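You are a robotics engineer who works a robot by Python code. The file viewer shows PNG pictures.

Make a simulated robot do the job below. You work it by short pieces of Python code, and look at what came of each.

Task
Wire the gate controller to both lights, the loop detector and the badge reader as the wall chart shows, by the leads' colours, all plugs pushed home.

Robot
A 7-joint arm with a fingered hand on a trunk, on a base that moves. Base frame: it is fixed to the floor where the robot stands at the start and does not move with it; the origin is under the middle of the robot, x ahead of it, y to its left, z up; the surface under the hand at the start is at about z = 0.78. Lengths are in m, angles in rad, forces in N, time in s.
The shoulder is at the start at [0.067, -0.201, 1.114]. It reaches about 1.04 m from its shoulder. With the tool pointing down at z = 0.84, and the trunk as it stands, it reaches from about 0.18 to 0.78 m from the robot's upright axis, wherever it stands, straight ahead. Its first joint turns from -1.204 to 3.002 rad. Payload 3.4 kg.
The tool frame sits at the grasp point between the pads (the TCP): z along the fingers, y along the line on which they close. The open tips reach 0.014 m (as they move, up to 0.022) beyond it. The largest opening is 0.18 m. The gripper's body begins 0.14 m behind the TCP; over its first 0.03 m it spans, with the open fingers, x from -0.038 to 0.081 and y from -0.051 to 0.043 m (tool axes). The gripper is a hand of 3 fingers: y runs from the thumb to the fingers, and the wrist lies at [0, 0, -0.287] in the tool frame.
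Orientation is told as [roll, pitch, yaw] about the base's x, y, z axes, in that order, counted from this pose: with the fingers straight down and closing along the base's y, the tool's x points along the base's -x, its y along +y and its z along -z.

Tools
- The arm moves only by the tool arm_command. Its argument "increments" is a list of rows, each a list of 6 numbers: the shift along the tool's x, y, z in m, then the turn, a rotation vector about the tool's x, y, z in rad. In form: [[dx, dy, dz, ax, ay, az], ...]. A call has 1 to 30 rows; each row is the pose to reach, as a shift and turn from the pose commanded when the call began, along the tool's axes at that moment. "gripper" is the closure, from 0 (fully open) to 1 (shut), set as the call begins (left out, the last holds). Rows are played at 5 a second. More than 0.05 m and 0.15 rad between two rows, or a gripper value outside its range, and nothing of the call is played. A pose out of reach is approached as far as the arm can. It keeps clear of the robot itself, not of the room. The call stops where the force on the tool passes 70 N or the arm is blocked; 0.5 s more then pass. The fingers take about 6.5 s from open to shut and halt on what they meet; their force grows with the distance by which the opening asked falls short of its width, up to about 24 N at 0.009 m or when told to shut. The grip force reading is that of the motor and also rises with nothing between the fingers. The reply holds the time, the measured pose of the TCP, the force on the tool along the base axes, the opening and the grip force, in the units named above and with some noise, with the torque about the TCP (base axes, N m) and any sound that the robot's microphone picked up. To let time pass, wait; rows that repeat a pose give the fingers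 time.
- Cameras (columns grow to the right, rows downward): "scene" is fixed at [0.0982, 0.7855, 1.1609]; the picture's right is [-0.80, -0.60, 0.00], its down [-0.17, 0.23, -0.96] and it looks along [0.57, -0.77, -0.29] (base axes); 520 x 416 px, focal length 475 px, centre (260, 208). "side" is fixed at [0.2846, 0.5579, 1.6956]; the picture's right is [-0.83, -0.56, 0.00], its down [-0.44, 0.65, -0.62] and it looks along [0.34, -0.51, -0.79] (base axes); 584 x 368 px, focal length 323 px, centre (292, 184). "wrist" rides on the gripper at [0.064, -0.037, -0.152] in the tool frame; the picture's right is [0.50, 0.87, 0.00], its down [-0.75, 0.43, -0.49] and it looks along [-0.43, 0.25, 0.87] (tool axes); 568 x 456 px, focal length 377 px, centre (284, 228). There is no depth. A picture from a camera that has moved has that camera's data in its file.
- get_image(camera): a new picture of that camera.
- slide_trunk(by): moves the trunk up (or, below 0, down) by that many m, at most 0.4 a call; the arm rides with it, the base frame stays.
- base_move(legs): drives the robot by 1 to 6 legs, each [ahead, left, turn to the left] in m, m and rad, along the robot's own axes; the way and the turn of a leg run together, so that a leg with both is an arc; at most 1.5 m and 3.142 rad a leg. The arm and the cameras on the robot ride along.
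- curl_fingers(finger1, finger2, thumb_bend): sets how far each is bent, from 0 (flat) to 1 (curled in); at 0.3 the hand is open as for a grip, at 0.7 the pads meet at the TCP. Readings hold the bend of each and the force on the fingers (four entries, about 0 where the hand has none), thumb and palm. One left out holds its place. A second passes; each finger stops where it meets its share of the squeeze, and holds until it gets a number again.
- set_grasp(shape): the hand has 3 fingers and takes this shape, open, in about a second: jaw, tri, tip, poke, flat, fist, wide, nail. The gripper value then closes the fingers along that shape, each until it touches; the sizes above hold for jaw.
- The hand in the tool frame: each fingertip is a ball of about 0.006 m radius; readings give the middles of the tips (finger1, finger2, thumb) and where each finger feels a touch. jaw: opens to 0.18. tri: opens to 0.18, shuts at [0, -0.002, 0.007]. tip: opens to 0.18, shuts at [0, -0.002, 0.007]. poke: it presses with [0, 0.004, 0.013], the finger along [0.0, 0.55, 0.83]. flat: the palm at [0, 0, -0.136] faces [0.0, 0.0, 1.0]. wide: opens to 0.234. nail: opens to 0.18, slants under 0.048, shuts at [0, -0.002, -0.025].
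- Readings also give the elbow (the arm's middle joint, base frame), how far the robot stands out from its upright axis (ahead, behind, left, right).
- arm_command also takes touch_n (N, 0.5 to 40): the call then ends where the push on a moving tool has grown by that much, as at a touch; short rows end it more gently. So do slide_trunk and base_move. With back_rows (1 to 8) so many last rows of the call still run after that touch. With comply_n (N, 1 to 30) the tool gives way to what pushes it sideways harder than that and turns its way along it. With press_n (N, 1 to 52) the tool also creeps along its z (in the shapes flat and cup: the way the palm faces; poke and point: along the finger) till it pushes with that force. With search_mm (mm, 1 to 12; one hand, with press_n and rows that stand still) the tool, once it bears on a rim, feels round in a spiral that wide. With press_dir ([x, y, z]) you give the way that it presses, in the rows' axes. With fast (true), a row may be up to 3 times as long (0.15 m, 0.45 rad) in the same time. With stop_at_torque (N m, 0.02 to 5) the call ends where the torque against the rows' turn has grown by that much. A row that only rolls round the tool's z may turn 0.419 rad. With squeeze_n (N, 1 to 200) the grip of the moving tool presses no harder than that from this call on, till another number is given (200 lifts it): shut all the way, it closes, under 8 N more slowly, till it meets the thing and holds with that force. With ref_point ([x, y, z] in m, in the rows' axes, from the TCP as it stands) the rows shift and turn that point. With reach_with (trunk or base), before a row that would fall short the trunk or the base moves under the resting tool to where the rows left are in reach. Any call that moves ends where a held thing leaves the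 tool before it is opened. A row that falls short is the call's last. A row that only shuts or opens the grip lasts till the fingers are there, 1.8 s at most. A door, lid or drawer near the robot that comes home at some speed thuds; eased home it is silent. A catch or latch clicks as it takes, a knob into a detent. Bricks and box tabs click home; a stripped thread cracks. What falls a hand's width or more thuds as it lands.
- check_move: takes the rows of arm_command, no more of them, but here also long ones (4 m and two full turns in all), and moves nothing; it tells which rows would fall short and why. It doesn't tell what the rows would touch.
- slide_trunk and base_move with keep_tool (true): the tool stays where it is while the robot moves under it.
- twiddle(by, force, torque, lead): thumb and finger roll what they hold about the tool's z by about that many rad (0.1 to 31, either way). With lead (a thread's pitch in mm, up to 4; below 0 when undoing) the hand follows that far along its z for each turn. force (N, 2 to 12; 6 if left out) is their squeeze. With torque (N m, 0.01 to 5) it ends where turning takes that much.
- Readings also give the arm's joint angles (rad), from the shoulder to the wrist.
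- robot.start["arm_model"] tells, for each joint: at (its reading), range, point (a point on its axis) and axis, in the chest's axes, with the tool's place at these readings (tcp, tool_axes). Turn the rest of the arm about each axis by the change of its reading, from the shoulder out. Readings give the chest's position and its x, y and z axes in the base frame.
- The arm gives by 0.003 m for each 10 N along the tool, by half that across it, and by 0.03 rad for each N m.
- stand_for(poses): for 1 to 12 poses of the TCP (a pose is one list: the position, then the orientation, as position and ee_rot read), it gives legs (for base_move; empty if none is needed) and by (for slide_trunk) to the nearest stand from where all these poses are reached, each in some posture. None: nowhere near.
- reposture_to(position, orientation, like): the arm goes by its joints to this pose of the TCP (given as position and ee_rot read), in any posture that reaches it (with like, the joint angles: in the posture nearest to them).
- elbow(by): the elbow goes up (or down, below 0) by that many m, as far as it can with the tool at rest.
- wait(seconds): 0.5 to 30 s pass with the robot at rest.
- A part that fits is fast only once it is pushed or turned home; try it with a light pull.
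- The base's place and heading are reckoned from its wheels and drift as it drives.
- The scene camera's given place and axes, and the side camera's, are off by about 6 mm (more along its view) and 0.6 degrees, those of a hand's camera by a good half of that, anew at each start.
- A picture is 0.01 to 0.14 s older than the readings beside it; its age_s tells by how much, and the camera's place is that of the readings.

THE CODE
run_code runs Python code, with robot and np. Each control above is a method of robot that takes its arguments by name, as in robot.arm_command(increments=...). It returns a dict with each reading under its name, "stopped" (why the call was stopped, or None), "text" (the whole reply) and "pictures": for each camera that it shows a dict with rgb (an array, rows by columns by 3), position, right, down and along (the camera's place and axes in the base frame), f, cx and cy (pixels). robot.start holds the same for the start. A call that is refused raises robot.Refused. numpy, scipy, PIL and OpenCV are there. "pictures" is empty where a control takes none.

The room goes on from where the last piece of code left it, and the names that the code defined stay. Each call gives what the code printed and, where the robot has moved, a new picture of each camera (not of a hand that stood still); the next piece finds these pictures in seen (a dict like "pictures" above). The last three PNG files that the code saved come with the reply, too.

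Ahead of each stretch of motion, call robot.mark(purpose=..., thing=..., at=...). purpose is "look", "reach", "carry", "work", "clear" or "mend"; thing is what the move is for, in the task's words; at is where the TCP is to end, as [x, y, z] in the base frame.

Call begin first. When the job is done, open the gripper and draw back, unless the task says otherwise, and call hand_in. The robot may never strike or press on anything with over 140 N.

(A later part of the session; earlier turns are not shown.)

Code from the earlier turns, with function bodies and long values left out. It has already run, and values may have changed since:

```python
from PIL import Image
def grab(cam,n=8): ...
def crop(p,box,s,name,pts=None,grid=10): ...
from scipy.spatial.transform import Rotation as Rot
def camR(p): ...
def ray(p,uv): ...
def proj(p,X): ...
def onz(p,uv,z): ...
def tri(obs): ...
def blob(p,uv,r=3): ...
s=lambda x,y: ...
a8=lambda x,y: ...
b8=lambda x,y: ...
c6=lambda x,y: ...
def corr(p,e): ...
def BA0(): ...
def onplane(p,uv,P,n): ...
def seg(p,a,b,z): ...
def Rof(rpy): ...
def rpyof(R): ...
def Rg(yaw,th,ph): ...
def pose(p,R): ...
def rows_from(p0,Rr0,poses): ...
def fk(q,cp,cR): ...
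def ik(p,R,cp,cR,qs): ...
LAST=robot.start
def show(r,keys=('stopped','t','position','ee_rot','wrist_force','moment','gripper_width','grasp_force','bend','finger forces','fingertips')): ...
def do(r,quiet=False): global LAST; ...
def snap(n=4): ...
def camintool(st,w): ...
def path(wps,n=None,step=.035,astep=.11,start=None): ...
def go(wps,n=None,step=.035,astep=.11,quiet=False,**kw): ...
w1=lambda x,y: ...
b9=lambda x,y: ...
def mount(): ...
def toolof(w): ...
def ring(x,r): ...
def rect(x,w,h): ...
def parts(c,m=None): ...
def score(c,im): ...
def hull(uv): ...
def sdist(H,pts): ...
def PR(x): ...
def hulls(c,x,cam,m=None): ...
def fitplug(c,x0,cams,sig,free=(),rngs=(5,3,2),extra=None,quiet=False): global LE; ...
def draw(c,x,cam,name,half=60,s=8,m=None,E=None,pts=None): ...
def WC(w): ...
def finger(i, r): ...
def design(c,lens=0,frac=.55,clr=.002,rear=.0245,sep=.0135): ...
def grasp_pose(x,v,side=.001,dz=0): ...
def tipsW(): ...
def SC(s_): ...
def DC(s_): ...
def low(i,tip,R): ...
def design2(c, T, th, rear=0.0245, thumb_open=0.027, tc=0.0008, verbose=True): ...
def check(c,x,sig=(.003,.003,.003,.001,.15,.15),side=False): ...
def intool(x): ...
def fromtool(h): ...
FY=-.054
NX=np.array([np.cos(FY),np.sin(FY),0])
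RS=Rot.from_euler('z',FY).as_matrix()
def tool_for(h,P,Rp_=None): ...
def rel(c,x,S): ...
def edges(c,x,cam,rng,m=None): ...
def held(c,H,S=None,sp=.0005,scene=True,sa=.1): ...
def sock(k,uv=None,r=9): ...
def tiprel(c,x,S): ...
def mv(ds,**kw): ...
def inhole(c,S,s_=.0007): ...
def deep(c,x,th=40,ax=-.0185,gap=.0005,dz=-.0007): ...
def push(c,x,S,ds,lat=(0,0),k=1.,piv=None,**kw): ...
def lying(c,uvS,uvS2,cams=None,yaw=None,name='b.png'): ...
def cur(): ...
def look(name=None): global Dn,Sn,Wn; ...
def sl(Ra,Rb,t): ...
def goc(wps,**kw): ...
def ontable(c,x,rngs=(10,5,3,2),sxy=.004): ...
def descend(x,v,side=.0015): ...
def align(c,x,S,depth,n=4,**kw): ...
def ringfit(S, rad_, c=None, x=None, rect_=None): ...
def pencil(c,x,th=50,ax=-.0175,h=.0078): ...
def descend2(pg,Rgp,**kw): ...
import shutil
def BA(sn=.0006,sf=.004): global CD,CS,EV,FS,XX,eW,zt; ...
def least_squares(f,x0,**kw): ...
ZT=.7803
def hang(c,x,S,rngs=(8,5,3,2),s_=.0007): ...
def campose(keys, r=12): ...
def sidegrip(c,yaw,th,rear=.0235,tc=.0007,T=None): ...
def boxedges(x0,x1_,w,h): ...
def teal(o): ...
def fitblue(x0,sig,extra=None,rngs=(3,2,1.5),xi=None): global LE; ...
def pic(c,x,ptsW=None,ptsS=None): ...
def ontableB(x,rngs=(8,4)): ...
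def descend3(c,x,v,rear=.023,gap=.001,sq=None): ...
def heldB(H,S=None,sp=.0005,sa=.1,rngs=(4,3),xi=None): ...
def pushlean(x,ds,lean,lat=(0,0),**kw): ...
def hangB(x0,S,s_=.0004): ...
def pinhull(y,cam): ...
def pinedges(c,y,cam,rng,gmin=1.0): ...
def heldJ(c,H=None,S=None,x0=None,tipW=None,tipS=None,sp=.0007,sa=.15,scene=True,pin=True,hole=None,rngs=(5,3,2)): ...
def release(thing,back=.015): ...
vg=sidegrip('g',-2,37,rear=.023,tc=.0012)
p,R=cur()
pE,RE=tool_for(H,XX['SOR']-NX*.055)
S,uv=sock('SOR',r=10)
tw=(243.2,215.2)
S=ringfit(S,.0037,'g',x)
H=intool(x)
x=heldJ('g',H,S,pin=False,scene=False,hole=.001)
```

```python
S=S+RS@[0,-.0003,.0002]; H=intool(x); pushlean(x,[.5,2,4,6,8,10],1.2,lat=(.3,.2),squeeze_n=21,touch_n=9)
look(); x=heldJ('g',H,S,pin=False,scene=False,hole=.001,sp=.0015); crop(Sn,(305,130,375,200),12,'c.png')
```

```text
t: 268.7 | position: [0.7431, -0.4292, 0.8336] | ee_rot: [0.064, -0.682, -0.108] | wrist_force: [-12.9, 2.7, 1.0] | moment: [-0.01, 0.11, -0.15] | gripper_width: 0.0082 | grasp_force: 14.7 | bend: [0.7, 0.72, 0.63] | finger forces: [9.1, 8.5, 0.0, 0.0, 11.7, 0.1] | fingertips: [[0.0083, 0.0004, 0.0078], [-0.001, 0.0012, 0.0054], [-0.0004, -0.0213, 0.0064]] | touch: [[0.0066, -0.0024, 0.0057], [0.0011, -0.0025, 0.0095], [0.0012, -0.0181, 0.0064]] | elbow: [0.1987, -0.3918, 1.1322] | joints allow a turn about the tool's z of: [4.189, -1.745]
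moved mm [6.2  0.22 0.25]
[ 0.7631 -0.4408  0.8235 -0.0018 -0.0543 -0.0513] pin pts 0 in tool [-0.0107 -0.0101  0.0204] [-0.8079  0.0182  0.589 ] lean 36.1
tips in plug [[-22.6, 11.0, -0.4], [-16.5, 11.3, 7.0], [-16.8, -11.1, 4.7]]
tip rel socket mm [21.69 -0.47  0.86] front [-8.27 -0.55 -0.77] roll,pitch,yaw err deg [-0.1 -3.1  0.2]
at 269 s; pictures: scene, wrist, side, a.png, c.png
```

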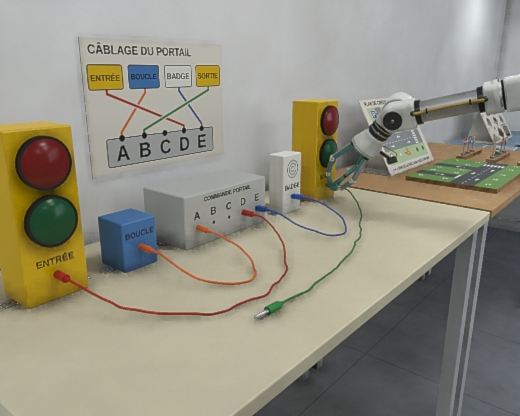

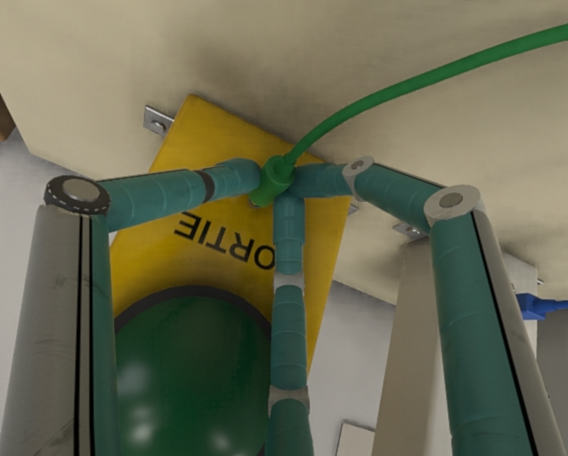

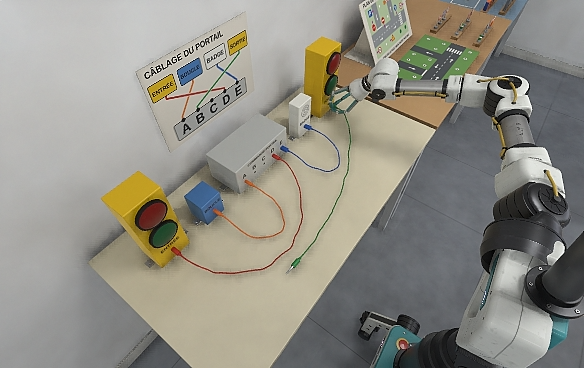

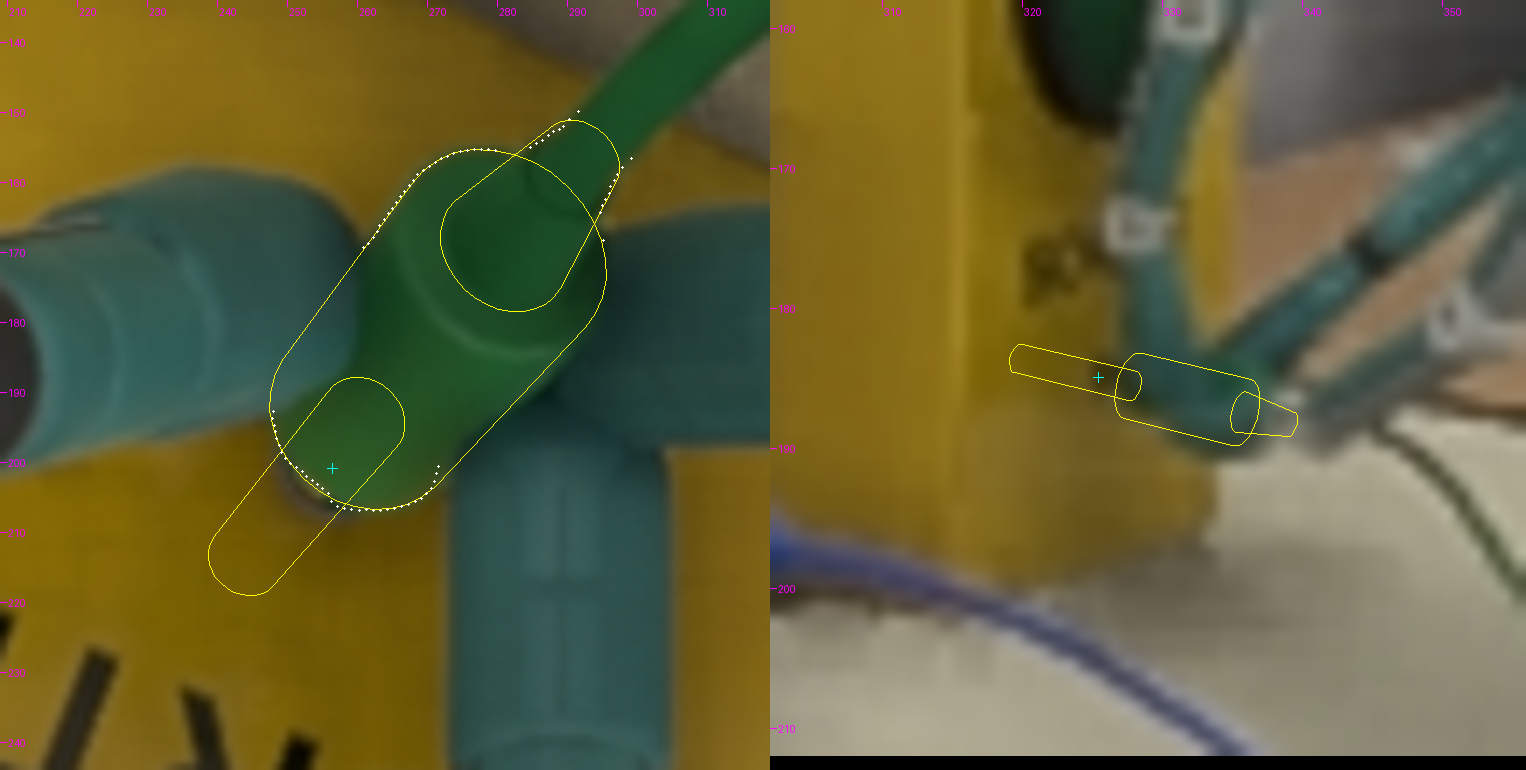

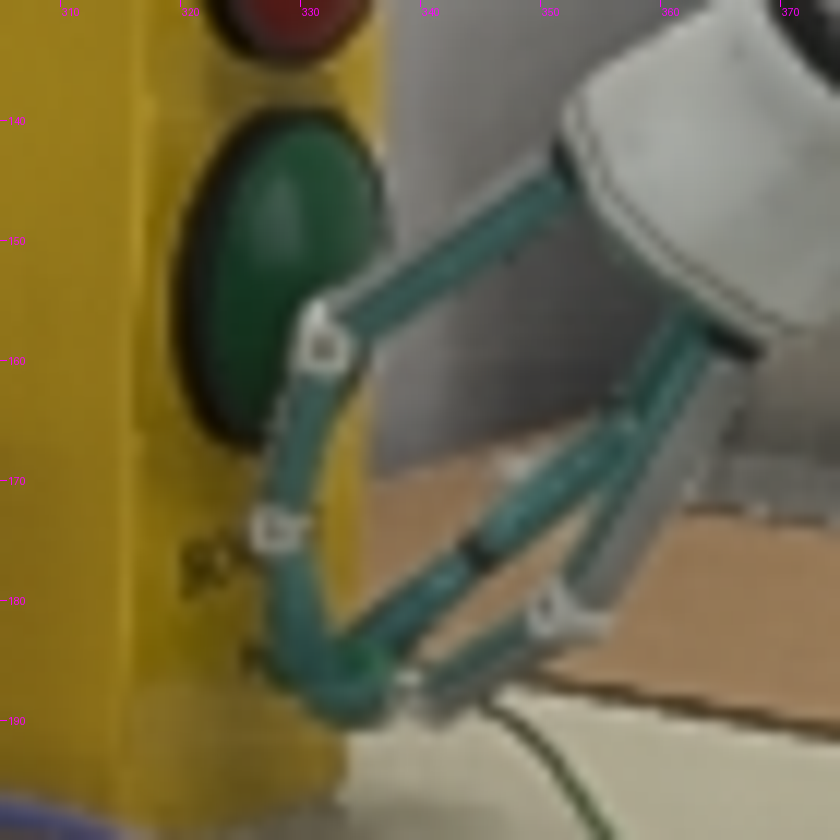

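```python
mv([[-3,.3,0],[-6,.5,0],[-7.3,.5,0]])
do(robot.curl_fingers(finger1=.703,finger2=.703,thumb_bend=.61))
look(); x=heldJ('g',x0=x,S=S,pin=False,scene=False,hole=.001,sp=.0015); shutil.copy('a.png','b.png')
G=x[:3]-PR(x)[:,0]*.019; xn=np.r_[G+NX*.019,0,0,FY]
pd_,Rd_=deep('g',xn,th=41.5,ax=-.019,gap=.0004,dz=.0003); print(((pd_-cur()[0])@RS*1000).round(1),np.degrees(Rot.from_matrix(Rd_@cur()[1].T).as_rotvec()))
if tiprel('g',x,S)[0]>.009 and np.linalg.norm(pd_-cur()[0])<.011:
    go([(pd_,Rd_)],n=3,squeeze_n=22)
    do(robot.curl_fingers(finger1=.73,finger2=.725,thumb_bend=.78))
    look(); x=heldJ('g',x0=x,S=S,pin=False,scene=False,hole=.001,sp=.0015)
```

```text
t: 269.5 | position: [0.7434, -0.4293, 0.8334] | ee_rot: [0.064, -0.69, -0.104] | wrist_force: [-2.5, -1.0, 0.3] | moment: [-0.01, 0.02, -0.06] | gripper_width: 0.0081 | grasp_force: 13.3 | bend: [0.7, 0.71, 0.63] | finger forces: [8.3, 7.0, 0.0, 0.0, 12.0, 0.0] | fingertips: [[0.0073, -0.0001, 0.0074], [-0.002, -0.0006, 0.0044], [-0.0004, -0.0213, 0.0064]] | touch: [[0.0061, -0.0028, 0.0055], [0.0004, -0.002, 0.0096], [0.0012, -0.018, 0.0079]] | elbow: [0.1959, -0.3945, 1.1306] | joints allow a turn about the tool's z of: [4.189, -1.745]
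moved mm [ 0.42 -0.27  1.03] rot deg [-0.14 -0.46  0.2 ]
t: 270.6 | position: [0.7428, -0.4283, 0.8331] | ee_rot: [0.068, -0.693, -0.101] | wrist_force: [-0.2, -0.2, 0.4] | mean force: [-0.5, -0.2, 0.25] | moment: [0.01, 0.0, 0.0] | gripper_width: 0.0164 | grasp_force: 0.0 | bend: [0.7, 0.7, 0.61] | finger forces: [0.0, 0.1, 0.0, 0.0, 0.0, 0.0] | fingertips: [[0.006, 0.0042, 0.0069], [-0.0062, 0.0032, 0.0066], [0.0006, -0.0274, 0.007]] | elbow: [0.1935, -0.3912, 1.1309]
[ 0.7617 -0.4401  0.8245 -0.0018 -0.0363 -0.0498] pin pts 0 in tool [-0.0106 -0.0112  0.019 ] [-0.7918  0.0096  0.6107] lean 37.6
tips in plug [[-20.4, 15.6, 0.3], [-10.9, 14.2, 7.9], [-16.3, -16.1, 1.9]]
tip rel socket mm [20.3   0.17  1.31] front [-9.68  0.05  0.22] roll,pitch,yaw err deg [-0.1 -2.1  0.2]
[-3.4 -0.6 -3.6] [-3.0363 -1.6397  0.1564]
t: 271.7 | position: [0.7389, -0.4281, 0.8305] | ee_rot: [-0.005, -0.723, -0.057] | wrist_force: [0.4, 1.1, 0.2] | moment: [0.0, 0.0, 0.01] | gripper_width: 0.0157 | grasp_force: 0.1 | bend: [0.7, 0.7, 0.61] | finger forces: [0.1, 0.0, 0.0, 0.0, 0.0, 0.0] | fingertips: [[0.006, 0.0042, 0.0069], [-0.0062, 0.0032, 0.0066], [0.0006, -0.0274, 0.007]] | elbow: [0.184, -0.3979, 1.1256] | joints allow a turn about the tool's z of: [4.014, -1.92]
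t: 272.8 | position: [0.7384, -0.4296, 0.8292] | ee_rot: [-0.004, -0.727, -0.058] | wrist_force: [2.4, -2.7, -0.4] | mean force: [1.2, -1.87, -0.04] | moment: [0.0, 0.0, -0.04] | gripper_width: 0.0073 | grasp_force: 18.6 | bend: [0.71, 0.7, 0.64] | finger forces: [12.0, 9.6, 0.0, 0.0, 15.5, 0.1] | fingertips: [[0.0043, 0.0023, 0.0045], [-0.005, 0.0034, 0.0053], [-0.0001, -0.0186, 0.0061]] | touch: [[0.0023, 0.0001, 0.0041], [-0.0032, -0.0002, 0.0058], [-0.0002, -0.0159, 0.0074]] | elbow: [0.184, -0.3979, 1.1256]
[ 0.7623 -0.4397  0.8246 -0.0018 -0.0275 -0.0748] pin pts 0 in tool [-0.0156 -0.0086  0.0192] [-0.767  -0.015   0.6415] lean 39.9
tips in plug [[-24.8, 10.5, -1.5], [-17.2, 11.7, 3.9], [-20.1, -10.3, 0.2]]
tip rel socket mm [20.89 -0.21  1.13] front [-9.09  0.41  0.3 ] roll,pitch,yaw err deg [-0.1 -1.6 -1.2]
at 273 s; pictures: scene, wrist, side, b.png, a.png
```

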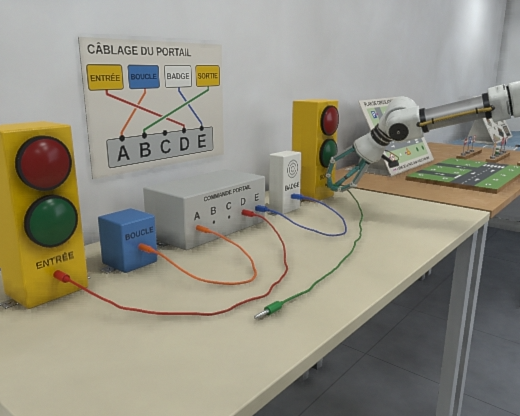

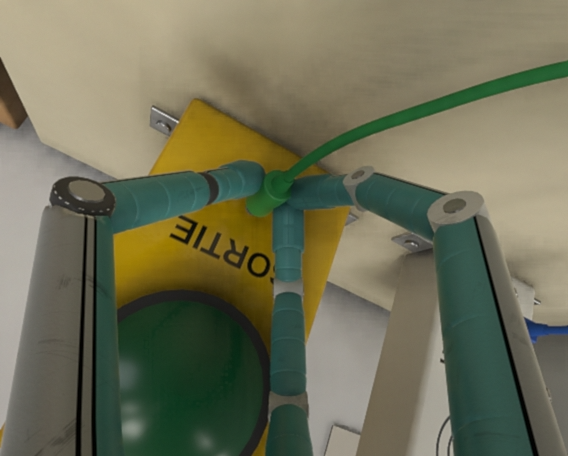

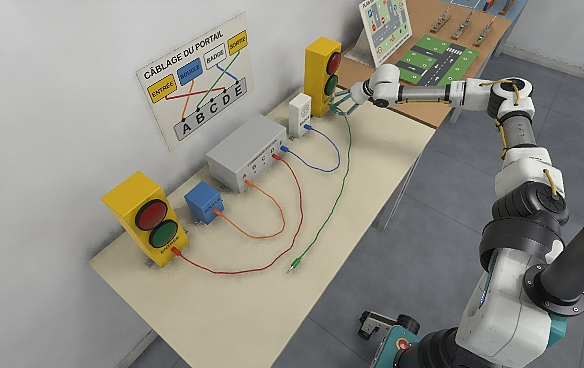

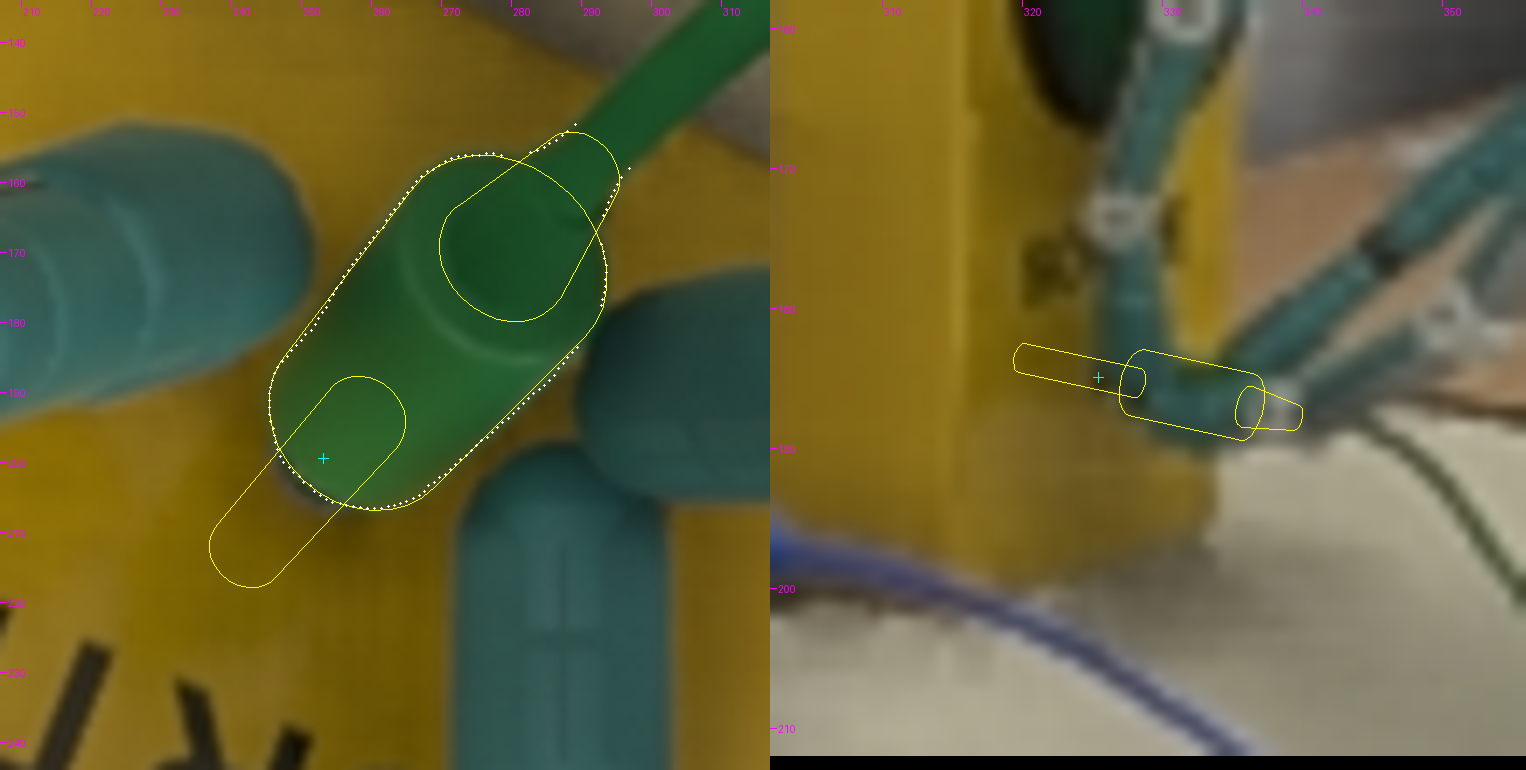

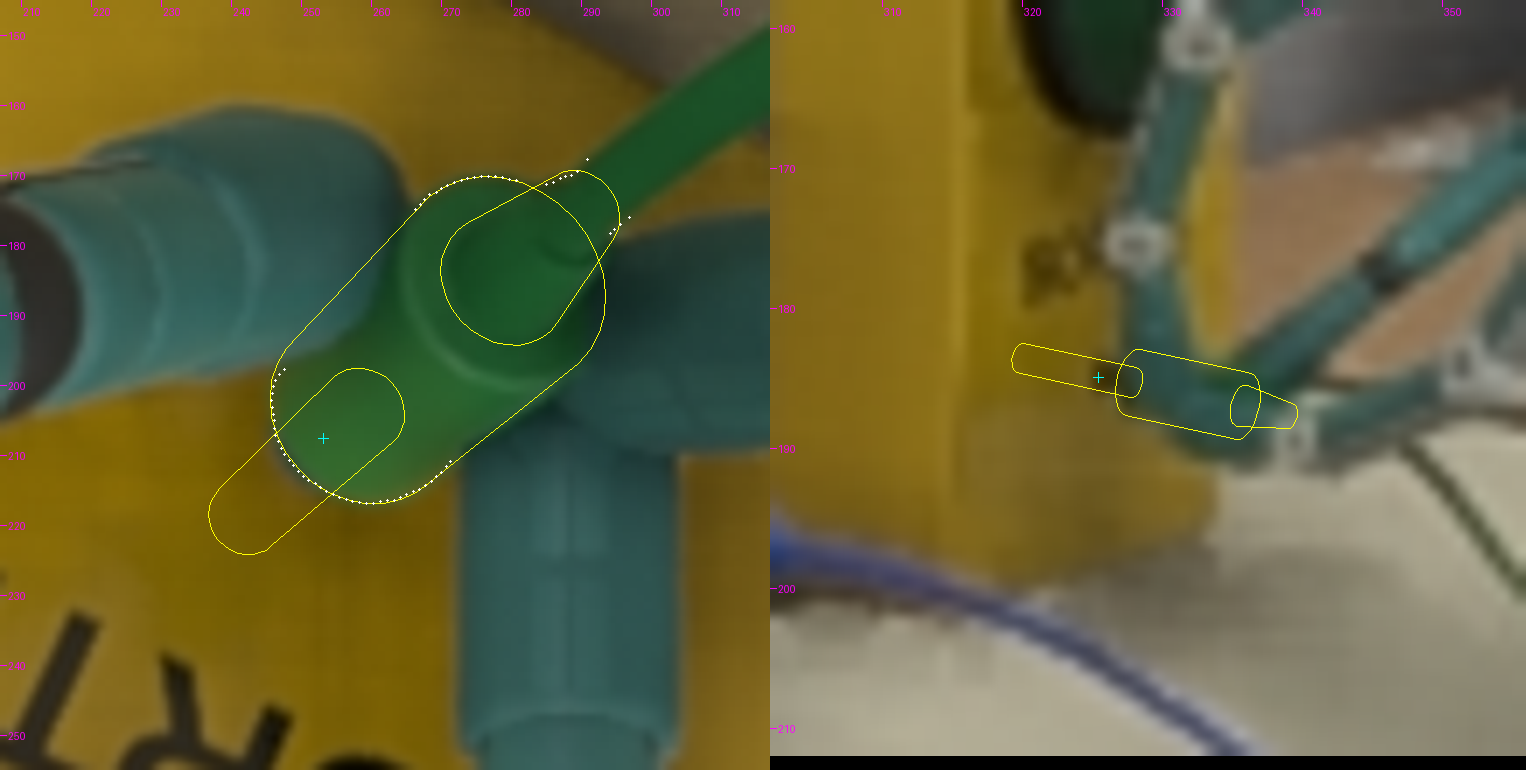

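```python
def lightpull(thing,r,dz=-1.):
    F=-np.array(r['wrist_force'])@NX; b_=F/1.6+2.8
    robot.mark(purpose="work",thing="light pull on "+thing,at=[float(a) for a in cur()[0]-NX*.004])
    return mv([[-b_*k,0,dz*k] for k in (.3,.6,.85,1)])
H=intool(x); r=mv([[d_,-.6,.4+min(1.,.1*d_)] for d_ in (1,3,5.5,8,10.5,13,15,16.5,18,19)],touch_n=22)
look(); x=heldJ('g',H,S=S,pin=False,scene=False,hole=.001,sp=.0015)
if 'snap' in r['text']:
    lightpull("the green plug in the SORTIE light",r)
    look(); x=heldJ('g',x0=x,S=S,pin=False,scene=False,hole=.001,sp=.0015)
crop(Sn,(305,130,375,200),12,'c.png')
```

```text
t: 275.1 | position: [0.7506, -0.432, 0.8306] | ee_rot: [0.0, -0.716, -0.064] | wrist_force: [-13.4, 1.0, -0.9] | moment: [0.06, 0.05, -0.19] | gripper_width: 0.0073 | grasp_force: 20.6 | bend: [0.7, 0.71, 0.64] | finger forces: [13.4, 10.8, 0.0, 0.0, 15.7, 0.0] | fingertips: [[0.0061, 0.0013, 0.005], [-0.0033, 0.0034, 0.0037], [-0.0001, -0.0186, 0.0061]] | touch: [[0.004, -0.0002, 0.0038], [-0.0006, 0.0003, 0.0062], [0.0009, -0.0165, 0.0056]] | elbow: [0.198, -0.3919, 1.1282] | joints allow a turn about the tool's z of: [4.189, -1.92] | heard: snap
moved mm [12.14 -1.32  1.23] rot deg [ 0.13  0.5  -0.27]
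[ 0.7735 -0.441   0.8245 -0.0001 -0.0355 -0.0416] pin pts 0 in tool [-0.0142 -0.0078  0.0195] [-0.7776  0.023   0.6284] lean 38.9
tips in plug [[-24.7, 9.7, -1.5], [-18.2, 11.6, 5.4], [-19.6, -10.4, 1.6]]
tip rel socket mm [32.12  0.17  1.26] front [ 2.14 -0.2   0.19] roll,pitch,yaw err deg [-0.  -2.   0.7]
t: 276.1 | position: [0.7499, -0.4301, 0.8296] | ee_rot: [-0.003, -0.724, -0.058] | wrist_force: [3.3, -1.4, -0.5] | moment: [0.0, -0.01, -0.04] | gripper_width: 0.0073 | grasp_force: 19.5 | bend: [0.71, 0.71, 0.64] | finger forces: [12.4, 9.6, 0.0, 0.1, 15.8, 0.1] | fingertips: [[0.005, 0.0019, 0.0056], [-0.0038, 0.0031, 0.0046], [-0.0007, -0.0194, 0.0067]] | touch: [[0.0032, -0.0015, 0.0042], [-0.0022, -0.0004, 0.0061], [-0.0009, -0.0161, 0.0075]] | elbow: [0.1927, -0.3912, 1.1225] | joints allow a turn about the tool's z of: [4.014, -1.92]
moved mm [-1.35  1.29 -0.46] rot deg [-0.08 -0.49  0.24]
[ 0.7737 -0.4407  0.8243 -0.0001 -0.0229 -0.0588] pin pts 0 in tool [-0.0154 -0.0088  0.0204] [-0.7643  0.0017  0.6449] lean 40.2
tips in plug [[-25.1, 10.8, -1.8], [-19.0, 12.0, 4.6], [-20.1, -10.5, 1.1]]
tip rel socket mm [32.31 -0.03  0.7 ] front [2.32 0.12 0.01] roll,pitch,yaw err deg [-0.  -1.3 -0.3]
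at 276 s; pictures: scene, wrist, side, a.png, c.png
```

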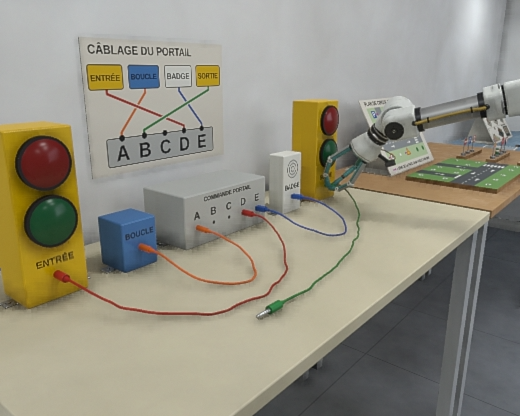

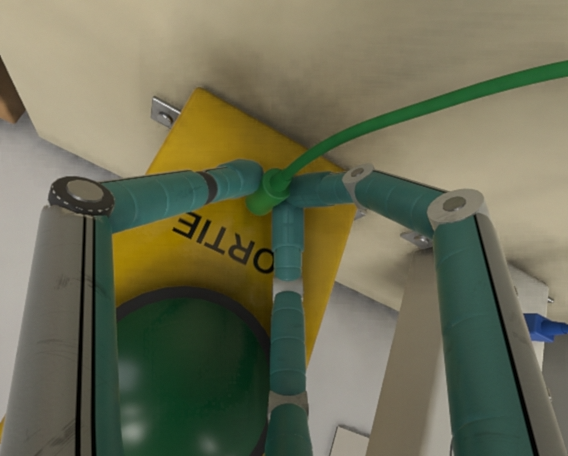

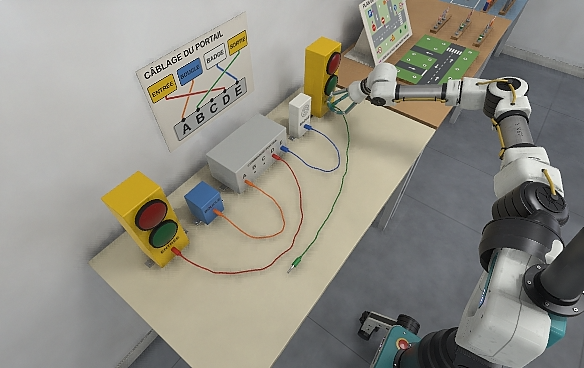

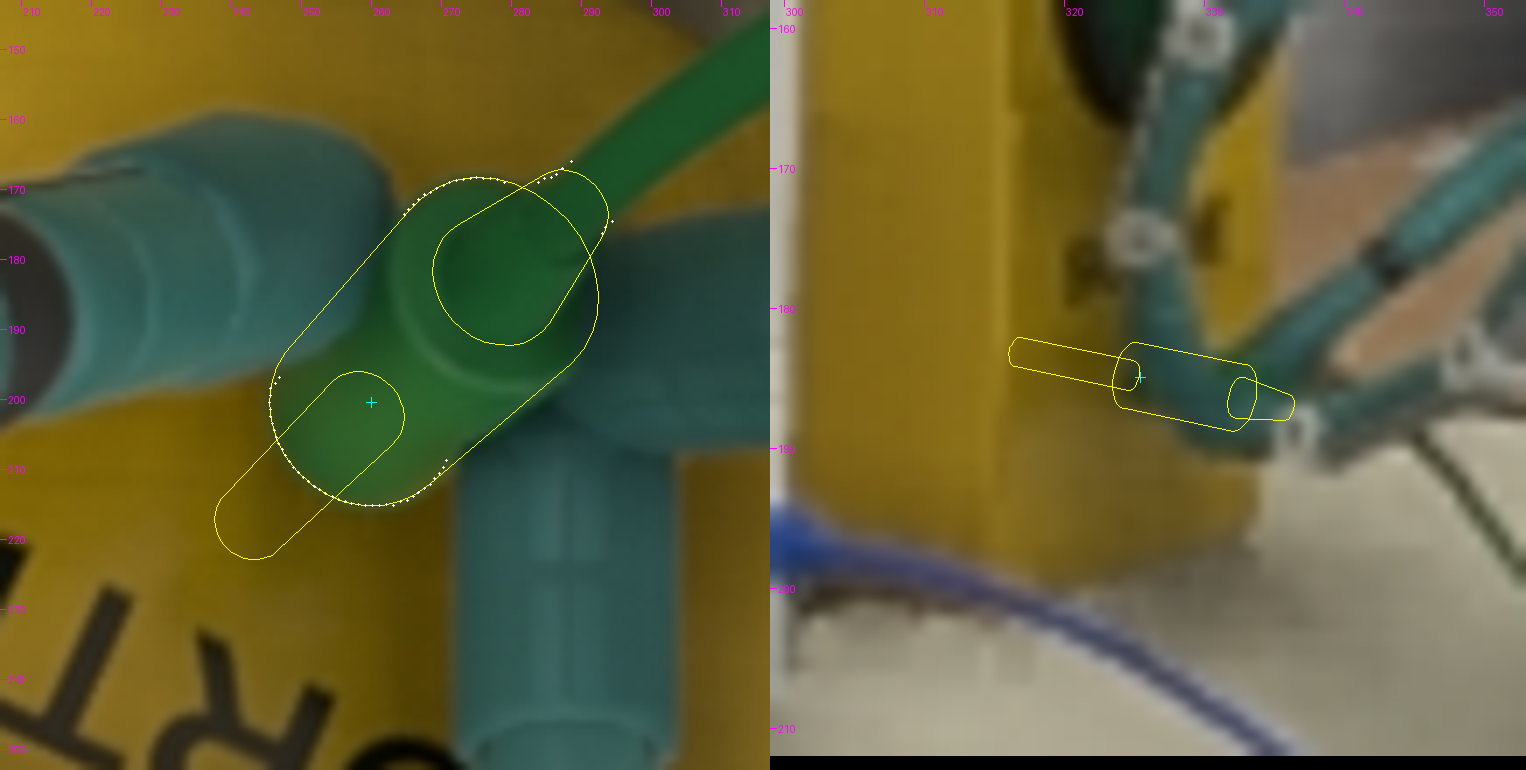

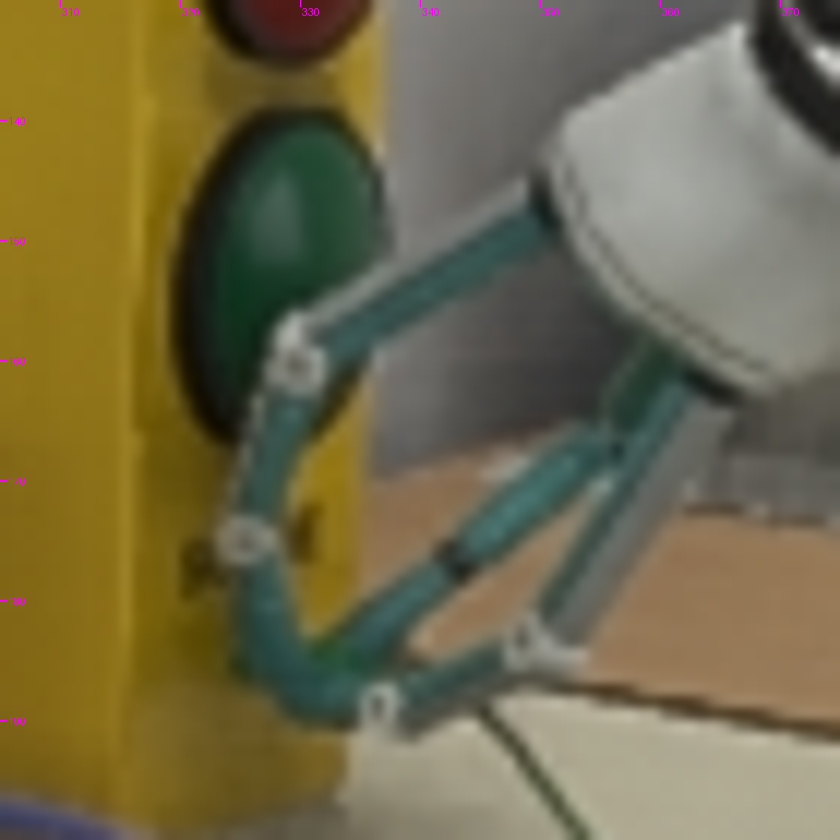

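```python
A=onz(CS,(273.5,307.5),ZT+.0072); xg3=np.r_[A+.012*np.array([np.cos(1.47),np.sin(1.47),0]),0,0,1.47]
xg3,_=fitplug('g',xg3,[SC(Sn),DC(Dn)],np.array([.01,.01,.0003,.001,.005,.15]),rngs=(2.5,2.5,2))
ims=[draw('g',xg3,cm,None,half=22,s=14) for cm in [SC(Sn),DC(Dn)]]; im=Image.new('RGB',(1232,616)); im.paste(ims[0],(0,0)); im.paste(ims[1],(616,0)); im.save('b.png')
release("green plug in the SORTIE light",back=.028)
look(); crop(Wn,(200,80,360,240),4,'c.png')
pg,Rgp=grasp_pose(xg3,vg,side=.0015); p,R=cur()
wps=[(p+[-.05,.015,.015],sl(R,Rgp,.02)),(np.array([.57,-.2,.885]),sl(R,Rgp,.35)),(np.array([.49,.06,.86]),sl(R,Rgp,.88)),(pg+[-.001,-.012,.034],Rgp),(pg+[0,0,.018],Rgp)]
robot.mark(purpose="reach",thing="green lead's other plug",at=[float(a) for a in pg])
r=goc(wps,n=23,squeeze_n=15)
if r:
    do(robot.curl_fingers(finger1=.712,finger2=.712,thumb_bend=.603))
    look(); x=ontable('g',xg3)
```

```text
fit g [0.4975 0.2272 0.7875 0.     0.0001 1.5023] n [[35, 5], [20, 5]] rms 0.39
t: 277.4 | position: [0.7464, -0.4302, 0.8294] | ee_rot: [-0.003, -0.724, -0.056] | wrist_force: [-0.1, 0.4, 0.4] | mean force: [0.83, 0.09, 0.1] | moment: [-0.01, -0.01, -0.01] | gripper_width: 0.0176 | grasp_force: 0.0 | bend: [0.7, 0.7, 0.6] | finger forces: [0.0, 0.0, 0.1, 0.0, 0.0, 0.0] | fingertips: [[0.0071, 0.003, 0.0067], [-0.0058, 0.004, 0.0068], [0.0004, -0.029, 0.0075]] | elbow: [0.1939, -0.3931, 1.128]
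t: 278.8 | position: [0.7184, -0.4256, 0.8598] | ee_rot: [-0.003, -0.724, -0.056] | wrist_force: [0.4, -1.1, 0.4] | moment: [0.03, -0.02, -0.01] | gripper_width: 0.0175 | grasp_force: 0.1 | bend: [0.7, 0.7, 0.6] | finger forces: [0.1, 0.1, 0.0, 0.1, 0.0, 0.0] | fingertips: [[0.0071, 0.003, 0.0067], [-0.0063, 0.0028, 0.0082], [0.0004, -0.029, 0.0075]] | elbow: [0.1598, -0.405, 1.127] | joints allow a turn about the tool's z of: [4.014, -1.92]
t: 284.5 | position: [0.4856, 0.2053, 0.8141] | ee_rot: [0.06, -0.643, 1.429] | wrist_force: [0.2, 0.0, 0.3] | moment: [0.03, 0.02, 0.03] | gripper_width: 0.0175 | grasp_force: 0.0 | bend: [0.7, 0.7, 0.6] | finger forces: [0.1, 0.0, 0.0, 0.0, 0.1, 0.0] | fingertips: [[0.0071, 0.003, 0.0067], [-0.0063, 0.0028, 0.0082], [0.0004, -0.029, 0.0075]] | elbow: [0.3462, -0.2909, 1.1598] | joints allow a turn about the tool's z of: [4.538, -1.396]
t: 285.3 | position: [0.4845, 0.2035, 0.8138] | ee_rot: [0.06, -0.643, 1.429] | wrist_force: [0.5, 0.2, -0.3] | mean force: [-0.08, 0.11, 0.04] | moment: [-0.02, -0.04, -0.01] | gripper_width: 0.0166 | grasp_force: 0.1 | bend: [0.7, 0.7, 0.6] | finger forces: [0.0, 0.1, 0.1, 0.0, 0.0, 0.0] | fingertips: [[0.0054, 0.0011, 0.0065], [-0.0048, 0.0025, 0.0062], [0.0004, -0.029, 0.0075]] | elbow: [0.346, -0.2918, 1.1607]
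fit g [ 0.4978  0.2284  0.7875  0.     -0.0024  1.502 ] n [[126, 18]] rms 0.31
tips in plug [[-24.9, 12.9, 17.9], [-16.9, 13.7, 24.3], [-21.5, -17.4, 18.6]]
at 285 s; pictures: scene, wrist, side, b.png, c.png, a.png
```

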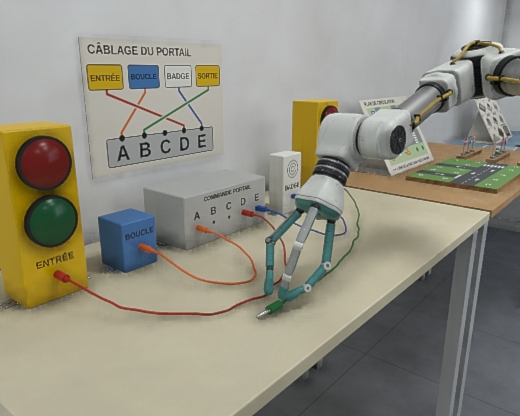

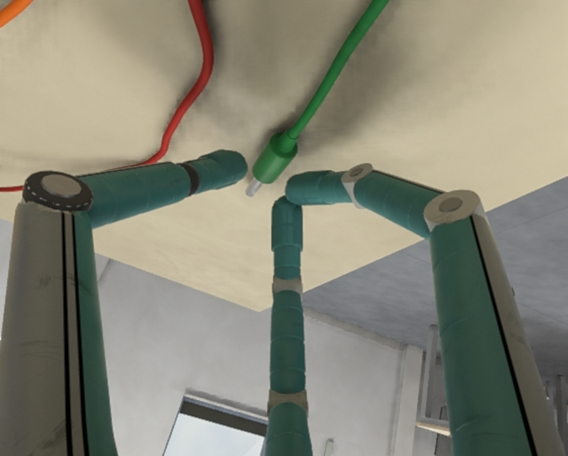

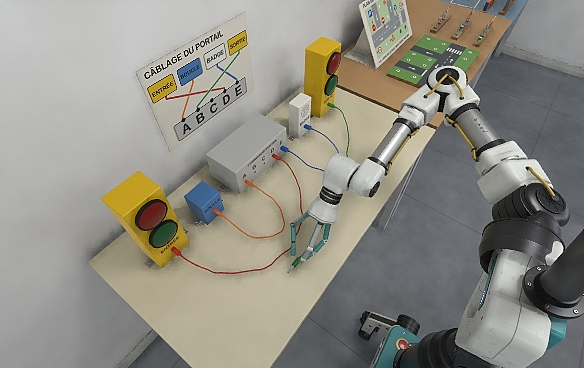

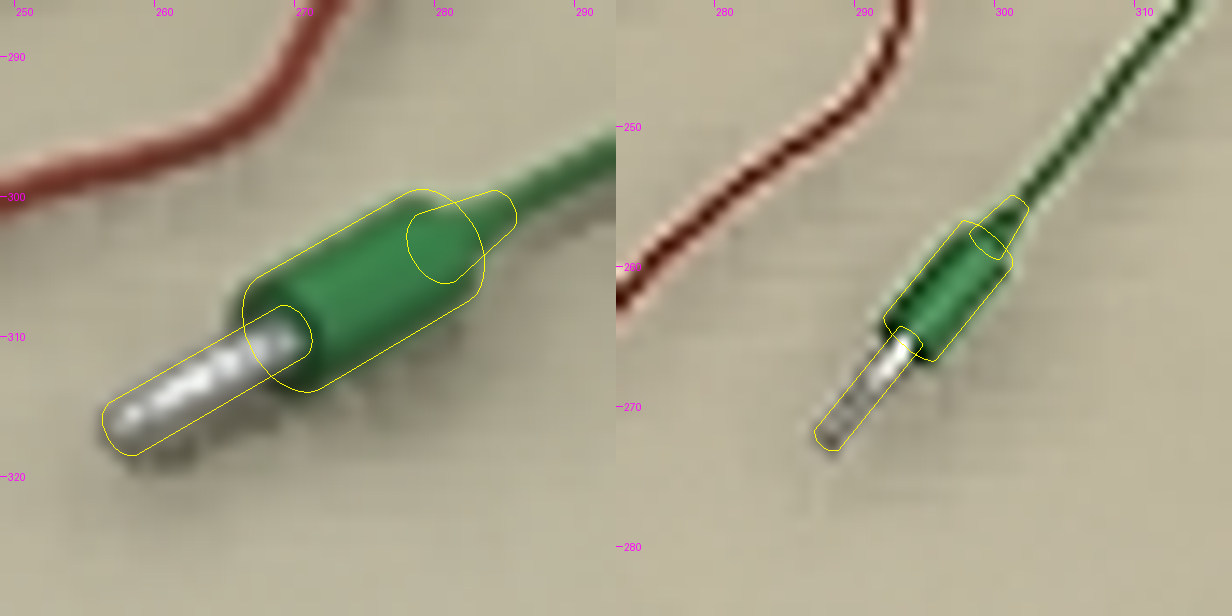

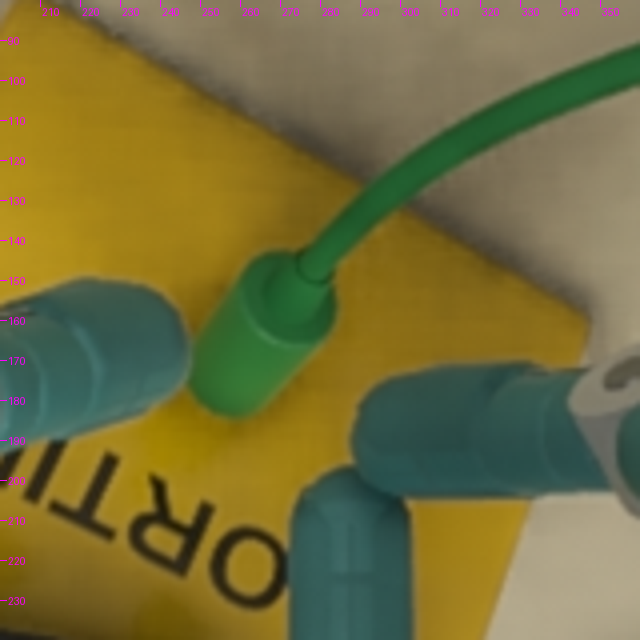

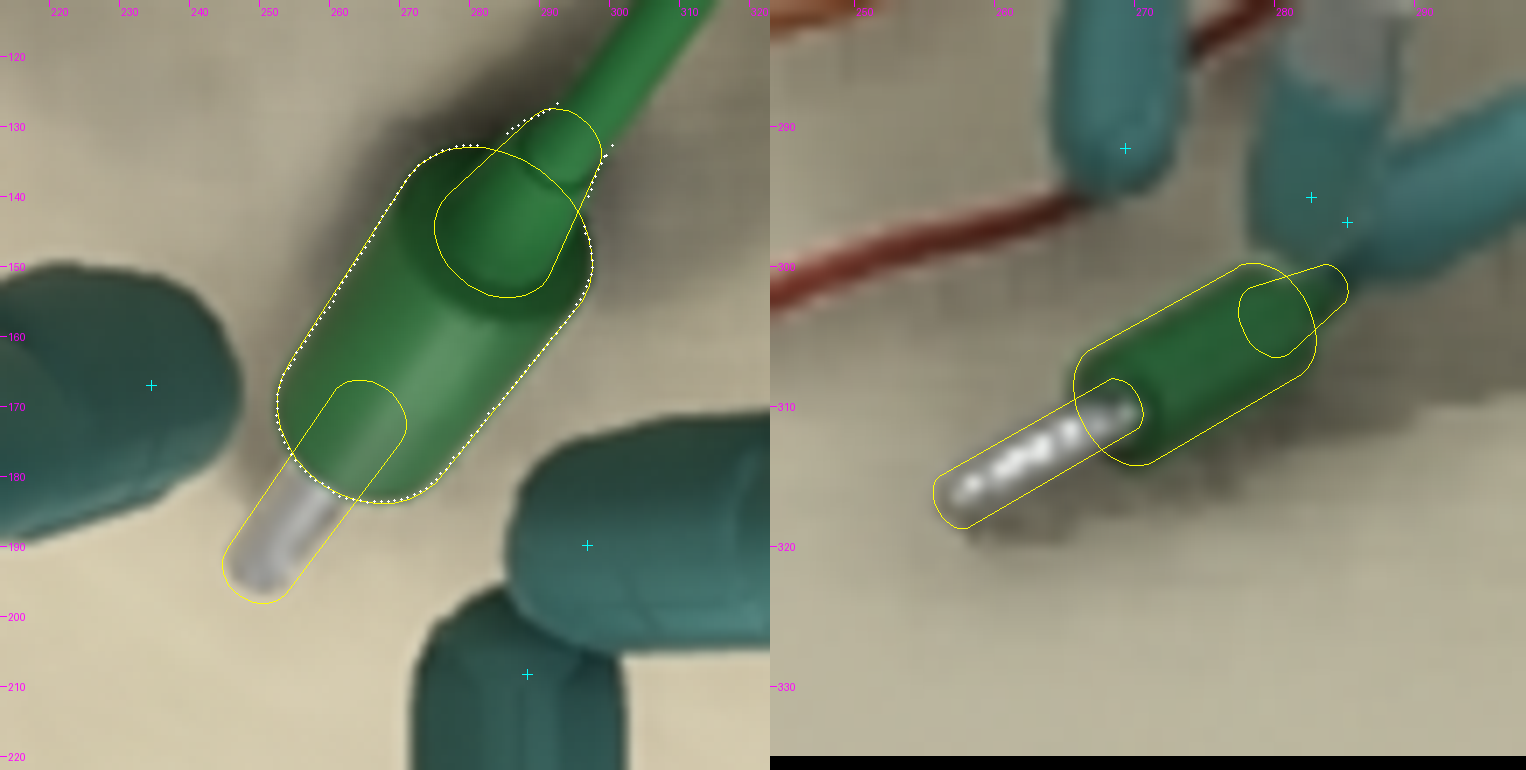

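```python
descend3('g',x,vg,sq=15,gap=0,rear=.023)
look(); x=ontable('g',x)
t_=((tipsW()-x[:3])@PR(x)*1000)
if -25.7<t_[0,0]<-20.5 and t_[0,2]<2 and t_[0,1]<16:
    if LAST['finger forces'][4]>1.5: mv([[0,0,.7]])
    do(robot.curl_fingers(thumb_bend=.76))
    look(); x=heldJ('g',x0=x+np.r_[PR(x)[:,1]*.003,0,0,0],sp=.001,rngs=(7,4,2))
```

```text
t: 287.9 | position: [0.4858, 0.2081, 0.7954] | ee_rot: [0.069, -0.651, 1.433] | wrist_force: [-0.3, 0.1, 1.0] | moment: [-0.01, -0.05, 0.01] | gripper_width: 0.0165 | grasp_force: 0.6 | bend: [0.7, 0.7, 0.6] | finger forces: [0.0, 0.1, 0.0, 0.0, 0.8, 0.1] | fingertips: [[0.0054, 0.0011, 0.0065], [-0.0048, 0.0025, 0.0062], [0.0004, -0.029, 0.0075]] | touch: [-, -, [0.0043, -0.0308, 0.0134]] | elbow: [0.3527, -0.2864, 1.1453] | joints allow a turn about the tool's z of: [4.538, -1.396]
tcp-pg [ 1.357   1.4633 -1.0359]
fit g [ 0.4989  0.229   0.7881  0.     -0.0029  1.5   ] n [[102, 13]] rms 0.38
tips in plug [[-22.1, 13.0, -0.8], [-14.1, 13.8, 5.6], [-18.3, -17.3, -0.3]]
t: 288.9 | position: [0.486, 0.2082, 0.7959] | ee_rot: [0.069, -0.651, 1.435] | wrist_force: [1.2, 0.4, 3.0] | mean force: [1.03, -0.03, 1.68] | moment: [0.02, -0.07, 0.04] | gripper_width: 0.012 | grasp_force: 1.6 | bend: [0.7, 0.7, 0.63] | finger forces: [0.0, 0.0, 0.0, 0.1, 3.0, 0.1] | fingertips: [[0.0054, 0.0011, 0.0065], [-0.0048, 0.0025, 0.0062], [0.0004, -0.0238, 0.0078]] | touch: [-, -, [0.0024, -0.0246, 0.0143]] | elbow: [0.3488, -0.286, 1.1461]
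[ 0.498   0.2297  0.7877 -0.     -0.0032  1.519 ] pin pts 24 in tool [-0.0131 -0.0102  0.0199] [-0.7939  0.0434  0.6064] lean 37.3
tips in plug [[-22.3, 12.3, 0.1], [-14.4, 13.0, 6.6], [-18.7, -12.9, 0.7]]
at 289 s; pictures: scene, wrist, side, a.png
```

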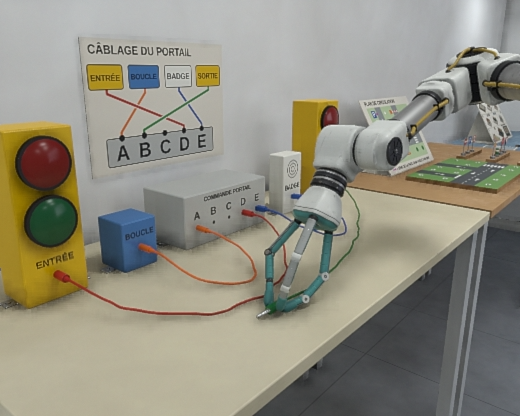

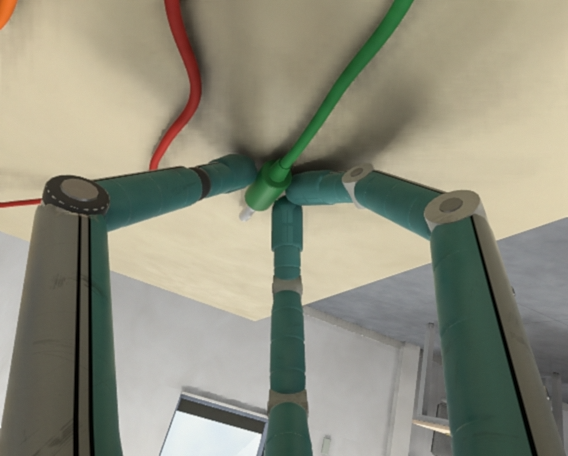

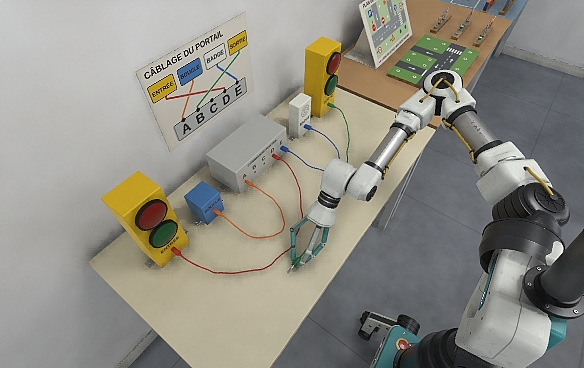

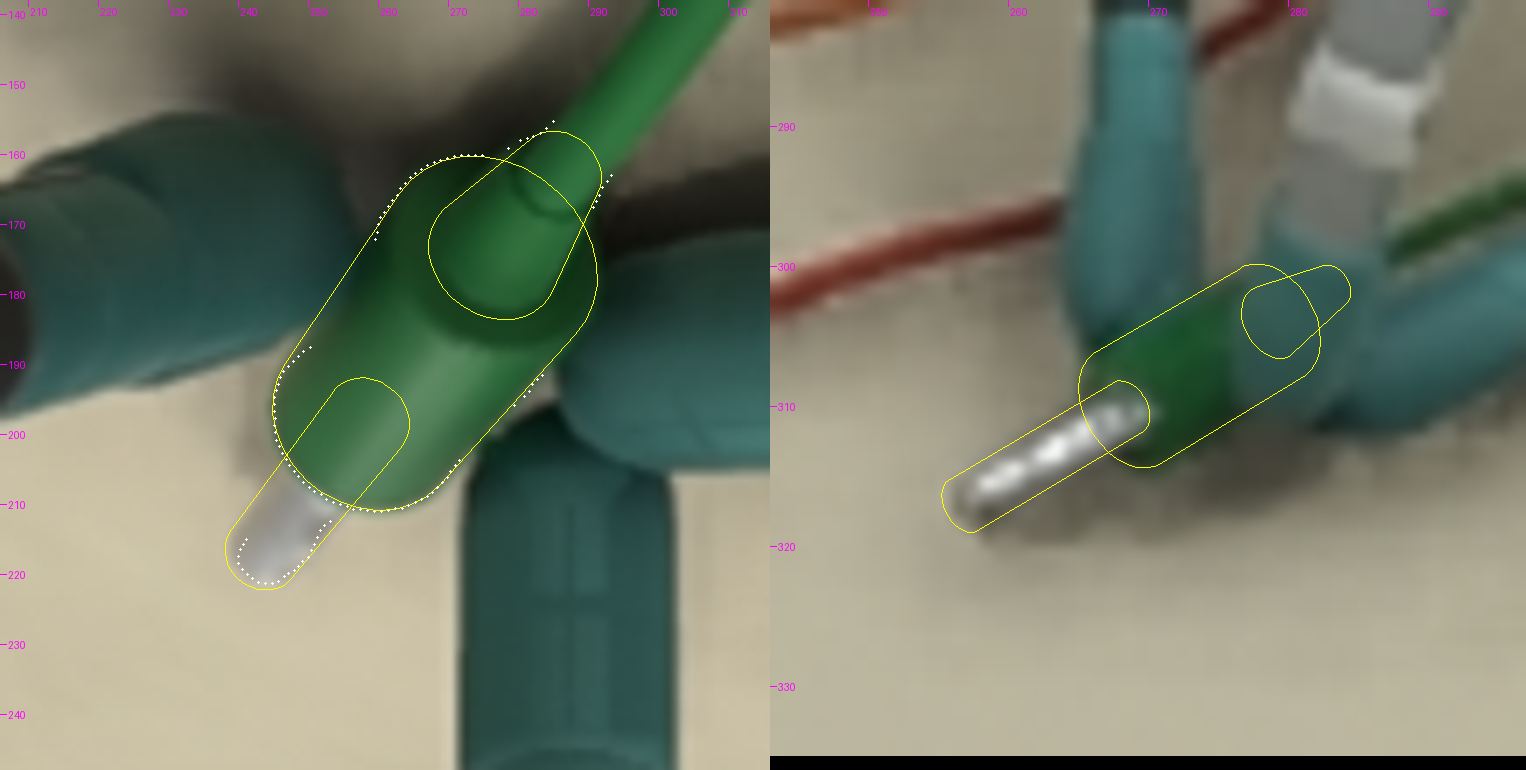

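```python
mv([[0,-.5,.6]])
do(robot.curl_fingers(thumb_bend=.77))
look(); x=heldJ('g',x0=x+np.r_[PR(x)[:,1]*.0015,0,0,0],sp=.001,rngs=(7,4,2))
```

```text
t: 289.6 | position: [0.4858, 0.207, 0.7969] | ee_rot: [0.07, -0.651, 1.431] | wrist_force: [0.2, 0.3, 0.3] | moment: [0.01, 0.0, -0.01] | gripper_width: 0.0116 | grasp_force: 0.6 | bend: [0.7, 0.7, 0.63] | finger forces: [0.0, 0.0, 0.1, 0.1, 1.4, 0.1] | fingertips: [[0.0054, 0.0011, 0.0065], [-0.0048, 0.0025, 0.0062], [0.0004, -0.0238, 0.0078]] | touch: [-, -, [0.0031, -0.0232, 0.0132]] | elbow: [0.3529, -0.2894, 1.1445] | joints allow a turn about the tool's z of: [4.538, -1.396]
moved mm [-0.33 -1.66  0.24] rot deg [-0.04  0.03 -0.16]
t: 290.7 | position: [0.4858, 0.2071, 0.7971] | ee_rot: [0.07, -0.651, 1.431] | wrist_force: [-0.6, -0.5, 0.1] | mean force: [0.25, -0.02, 0.15] | moment: [0.03, 0.02, -0.02] | gripper_width: 0.0082 | grasp_force: 11.1 | bend: [0.7, 0.71, 0.64] | finger forces: [6.7, 6.1, 0.1, 0.0, 9.1, 0.0] | fingertips: [[0.0057, 0.0008, 0.0057], [-0.0055, 0.0013, 0.0063], [-0.0004, -0.0221, 0.008]] | touch: [[0.0037, -0.0021, 0.0065], [-0.0034, -0.0021, 0.01], [0.0003, -0.0181, 0.0077]] | elbow: [0.3529, -0.2894, 1.1445]
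[ 0.4973  0.2292  0.7872 -0.      0.0006  1.5282] pin pts 29 in tool [-0.0134 -0.0099  0.0213] [-0.7912  0.055   0.6091] lean 37.5
tips in plug [[-24.0, 11.9, 1.4], [-14.7, 11.6, 7.7], [-19.0, -11.3, 2.0]]
at 291 s; pictures: scene, wrist, side, a.png
```

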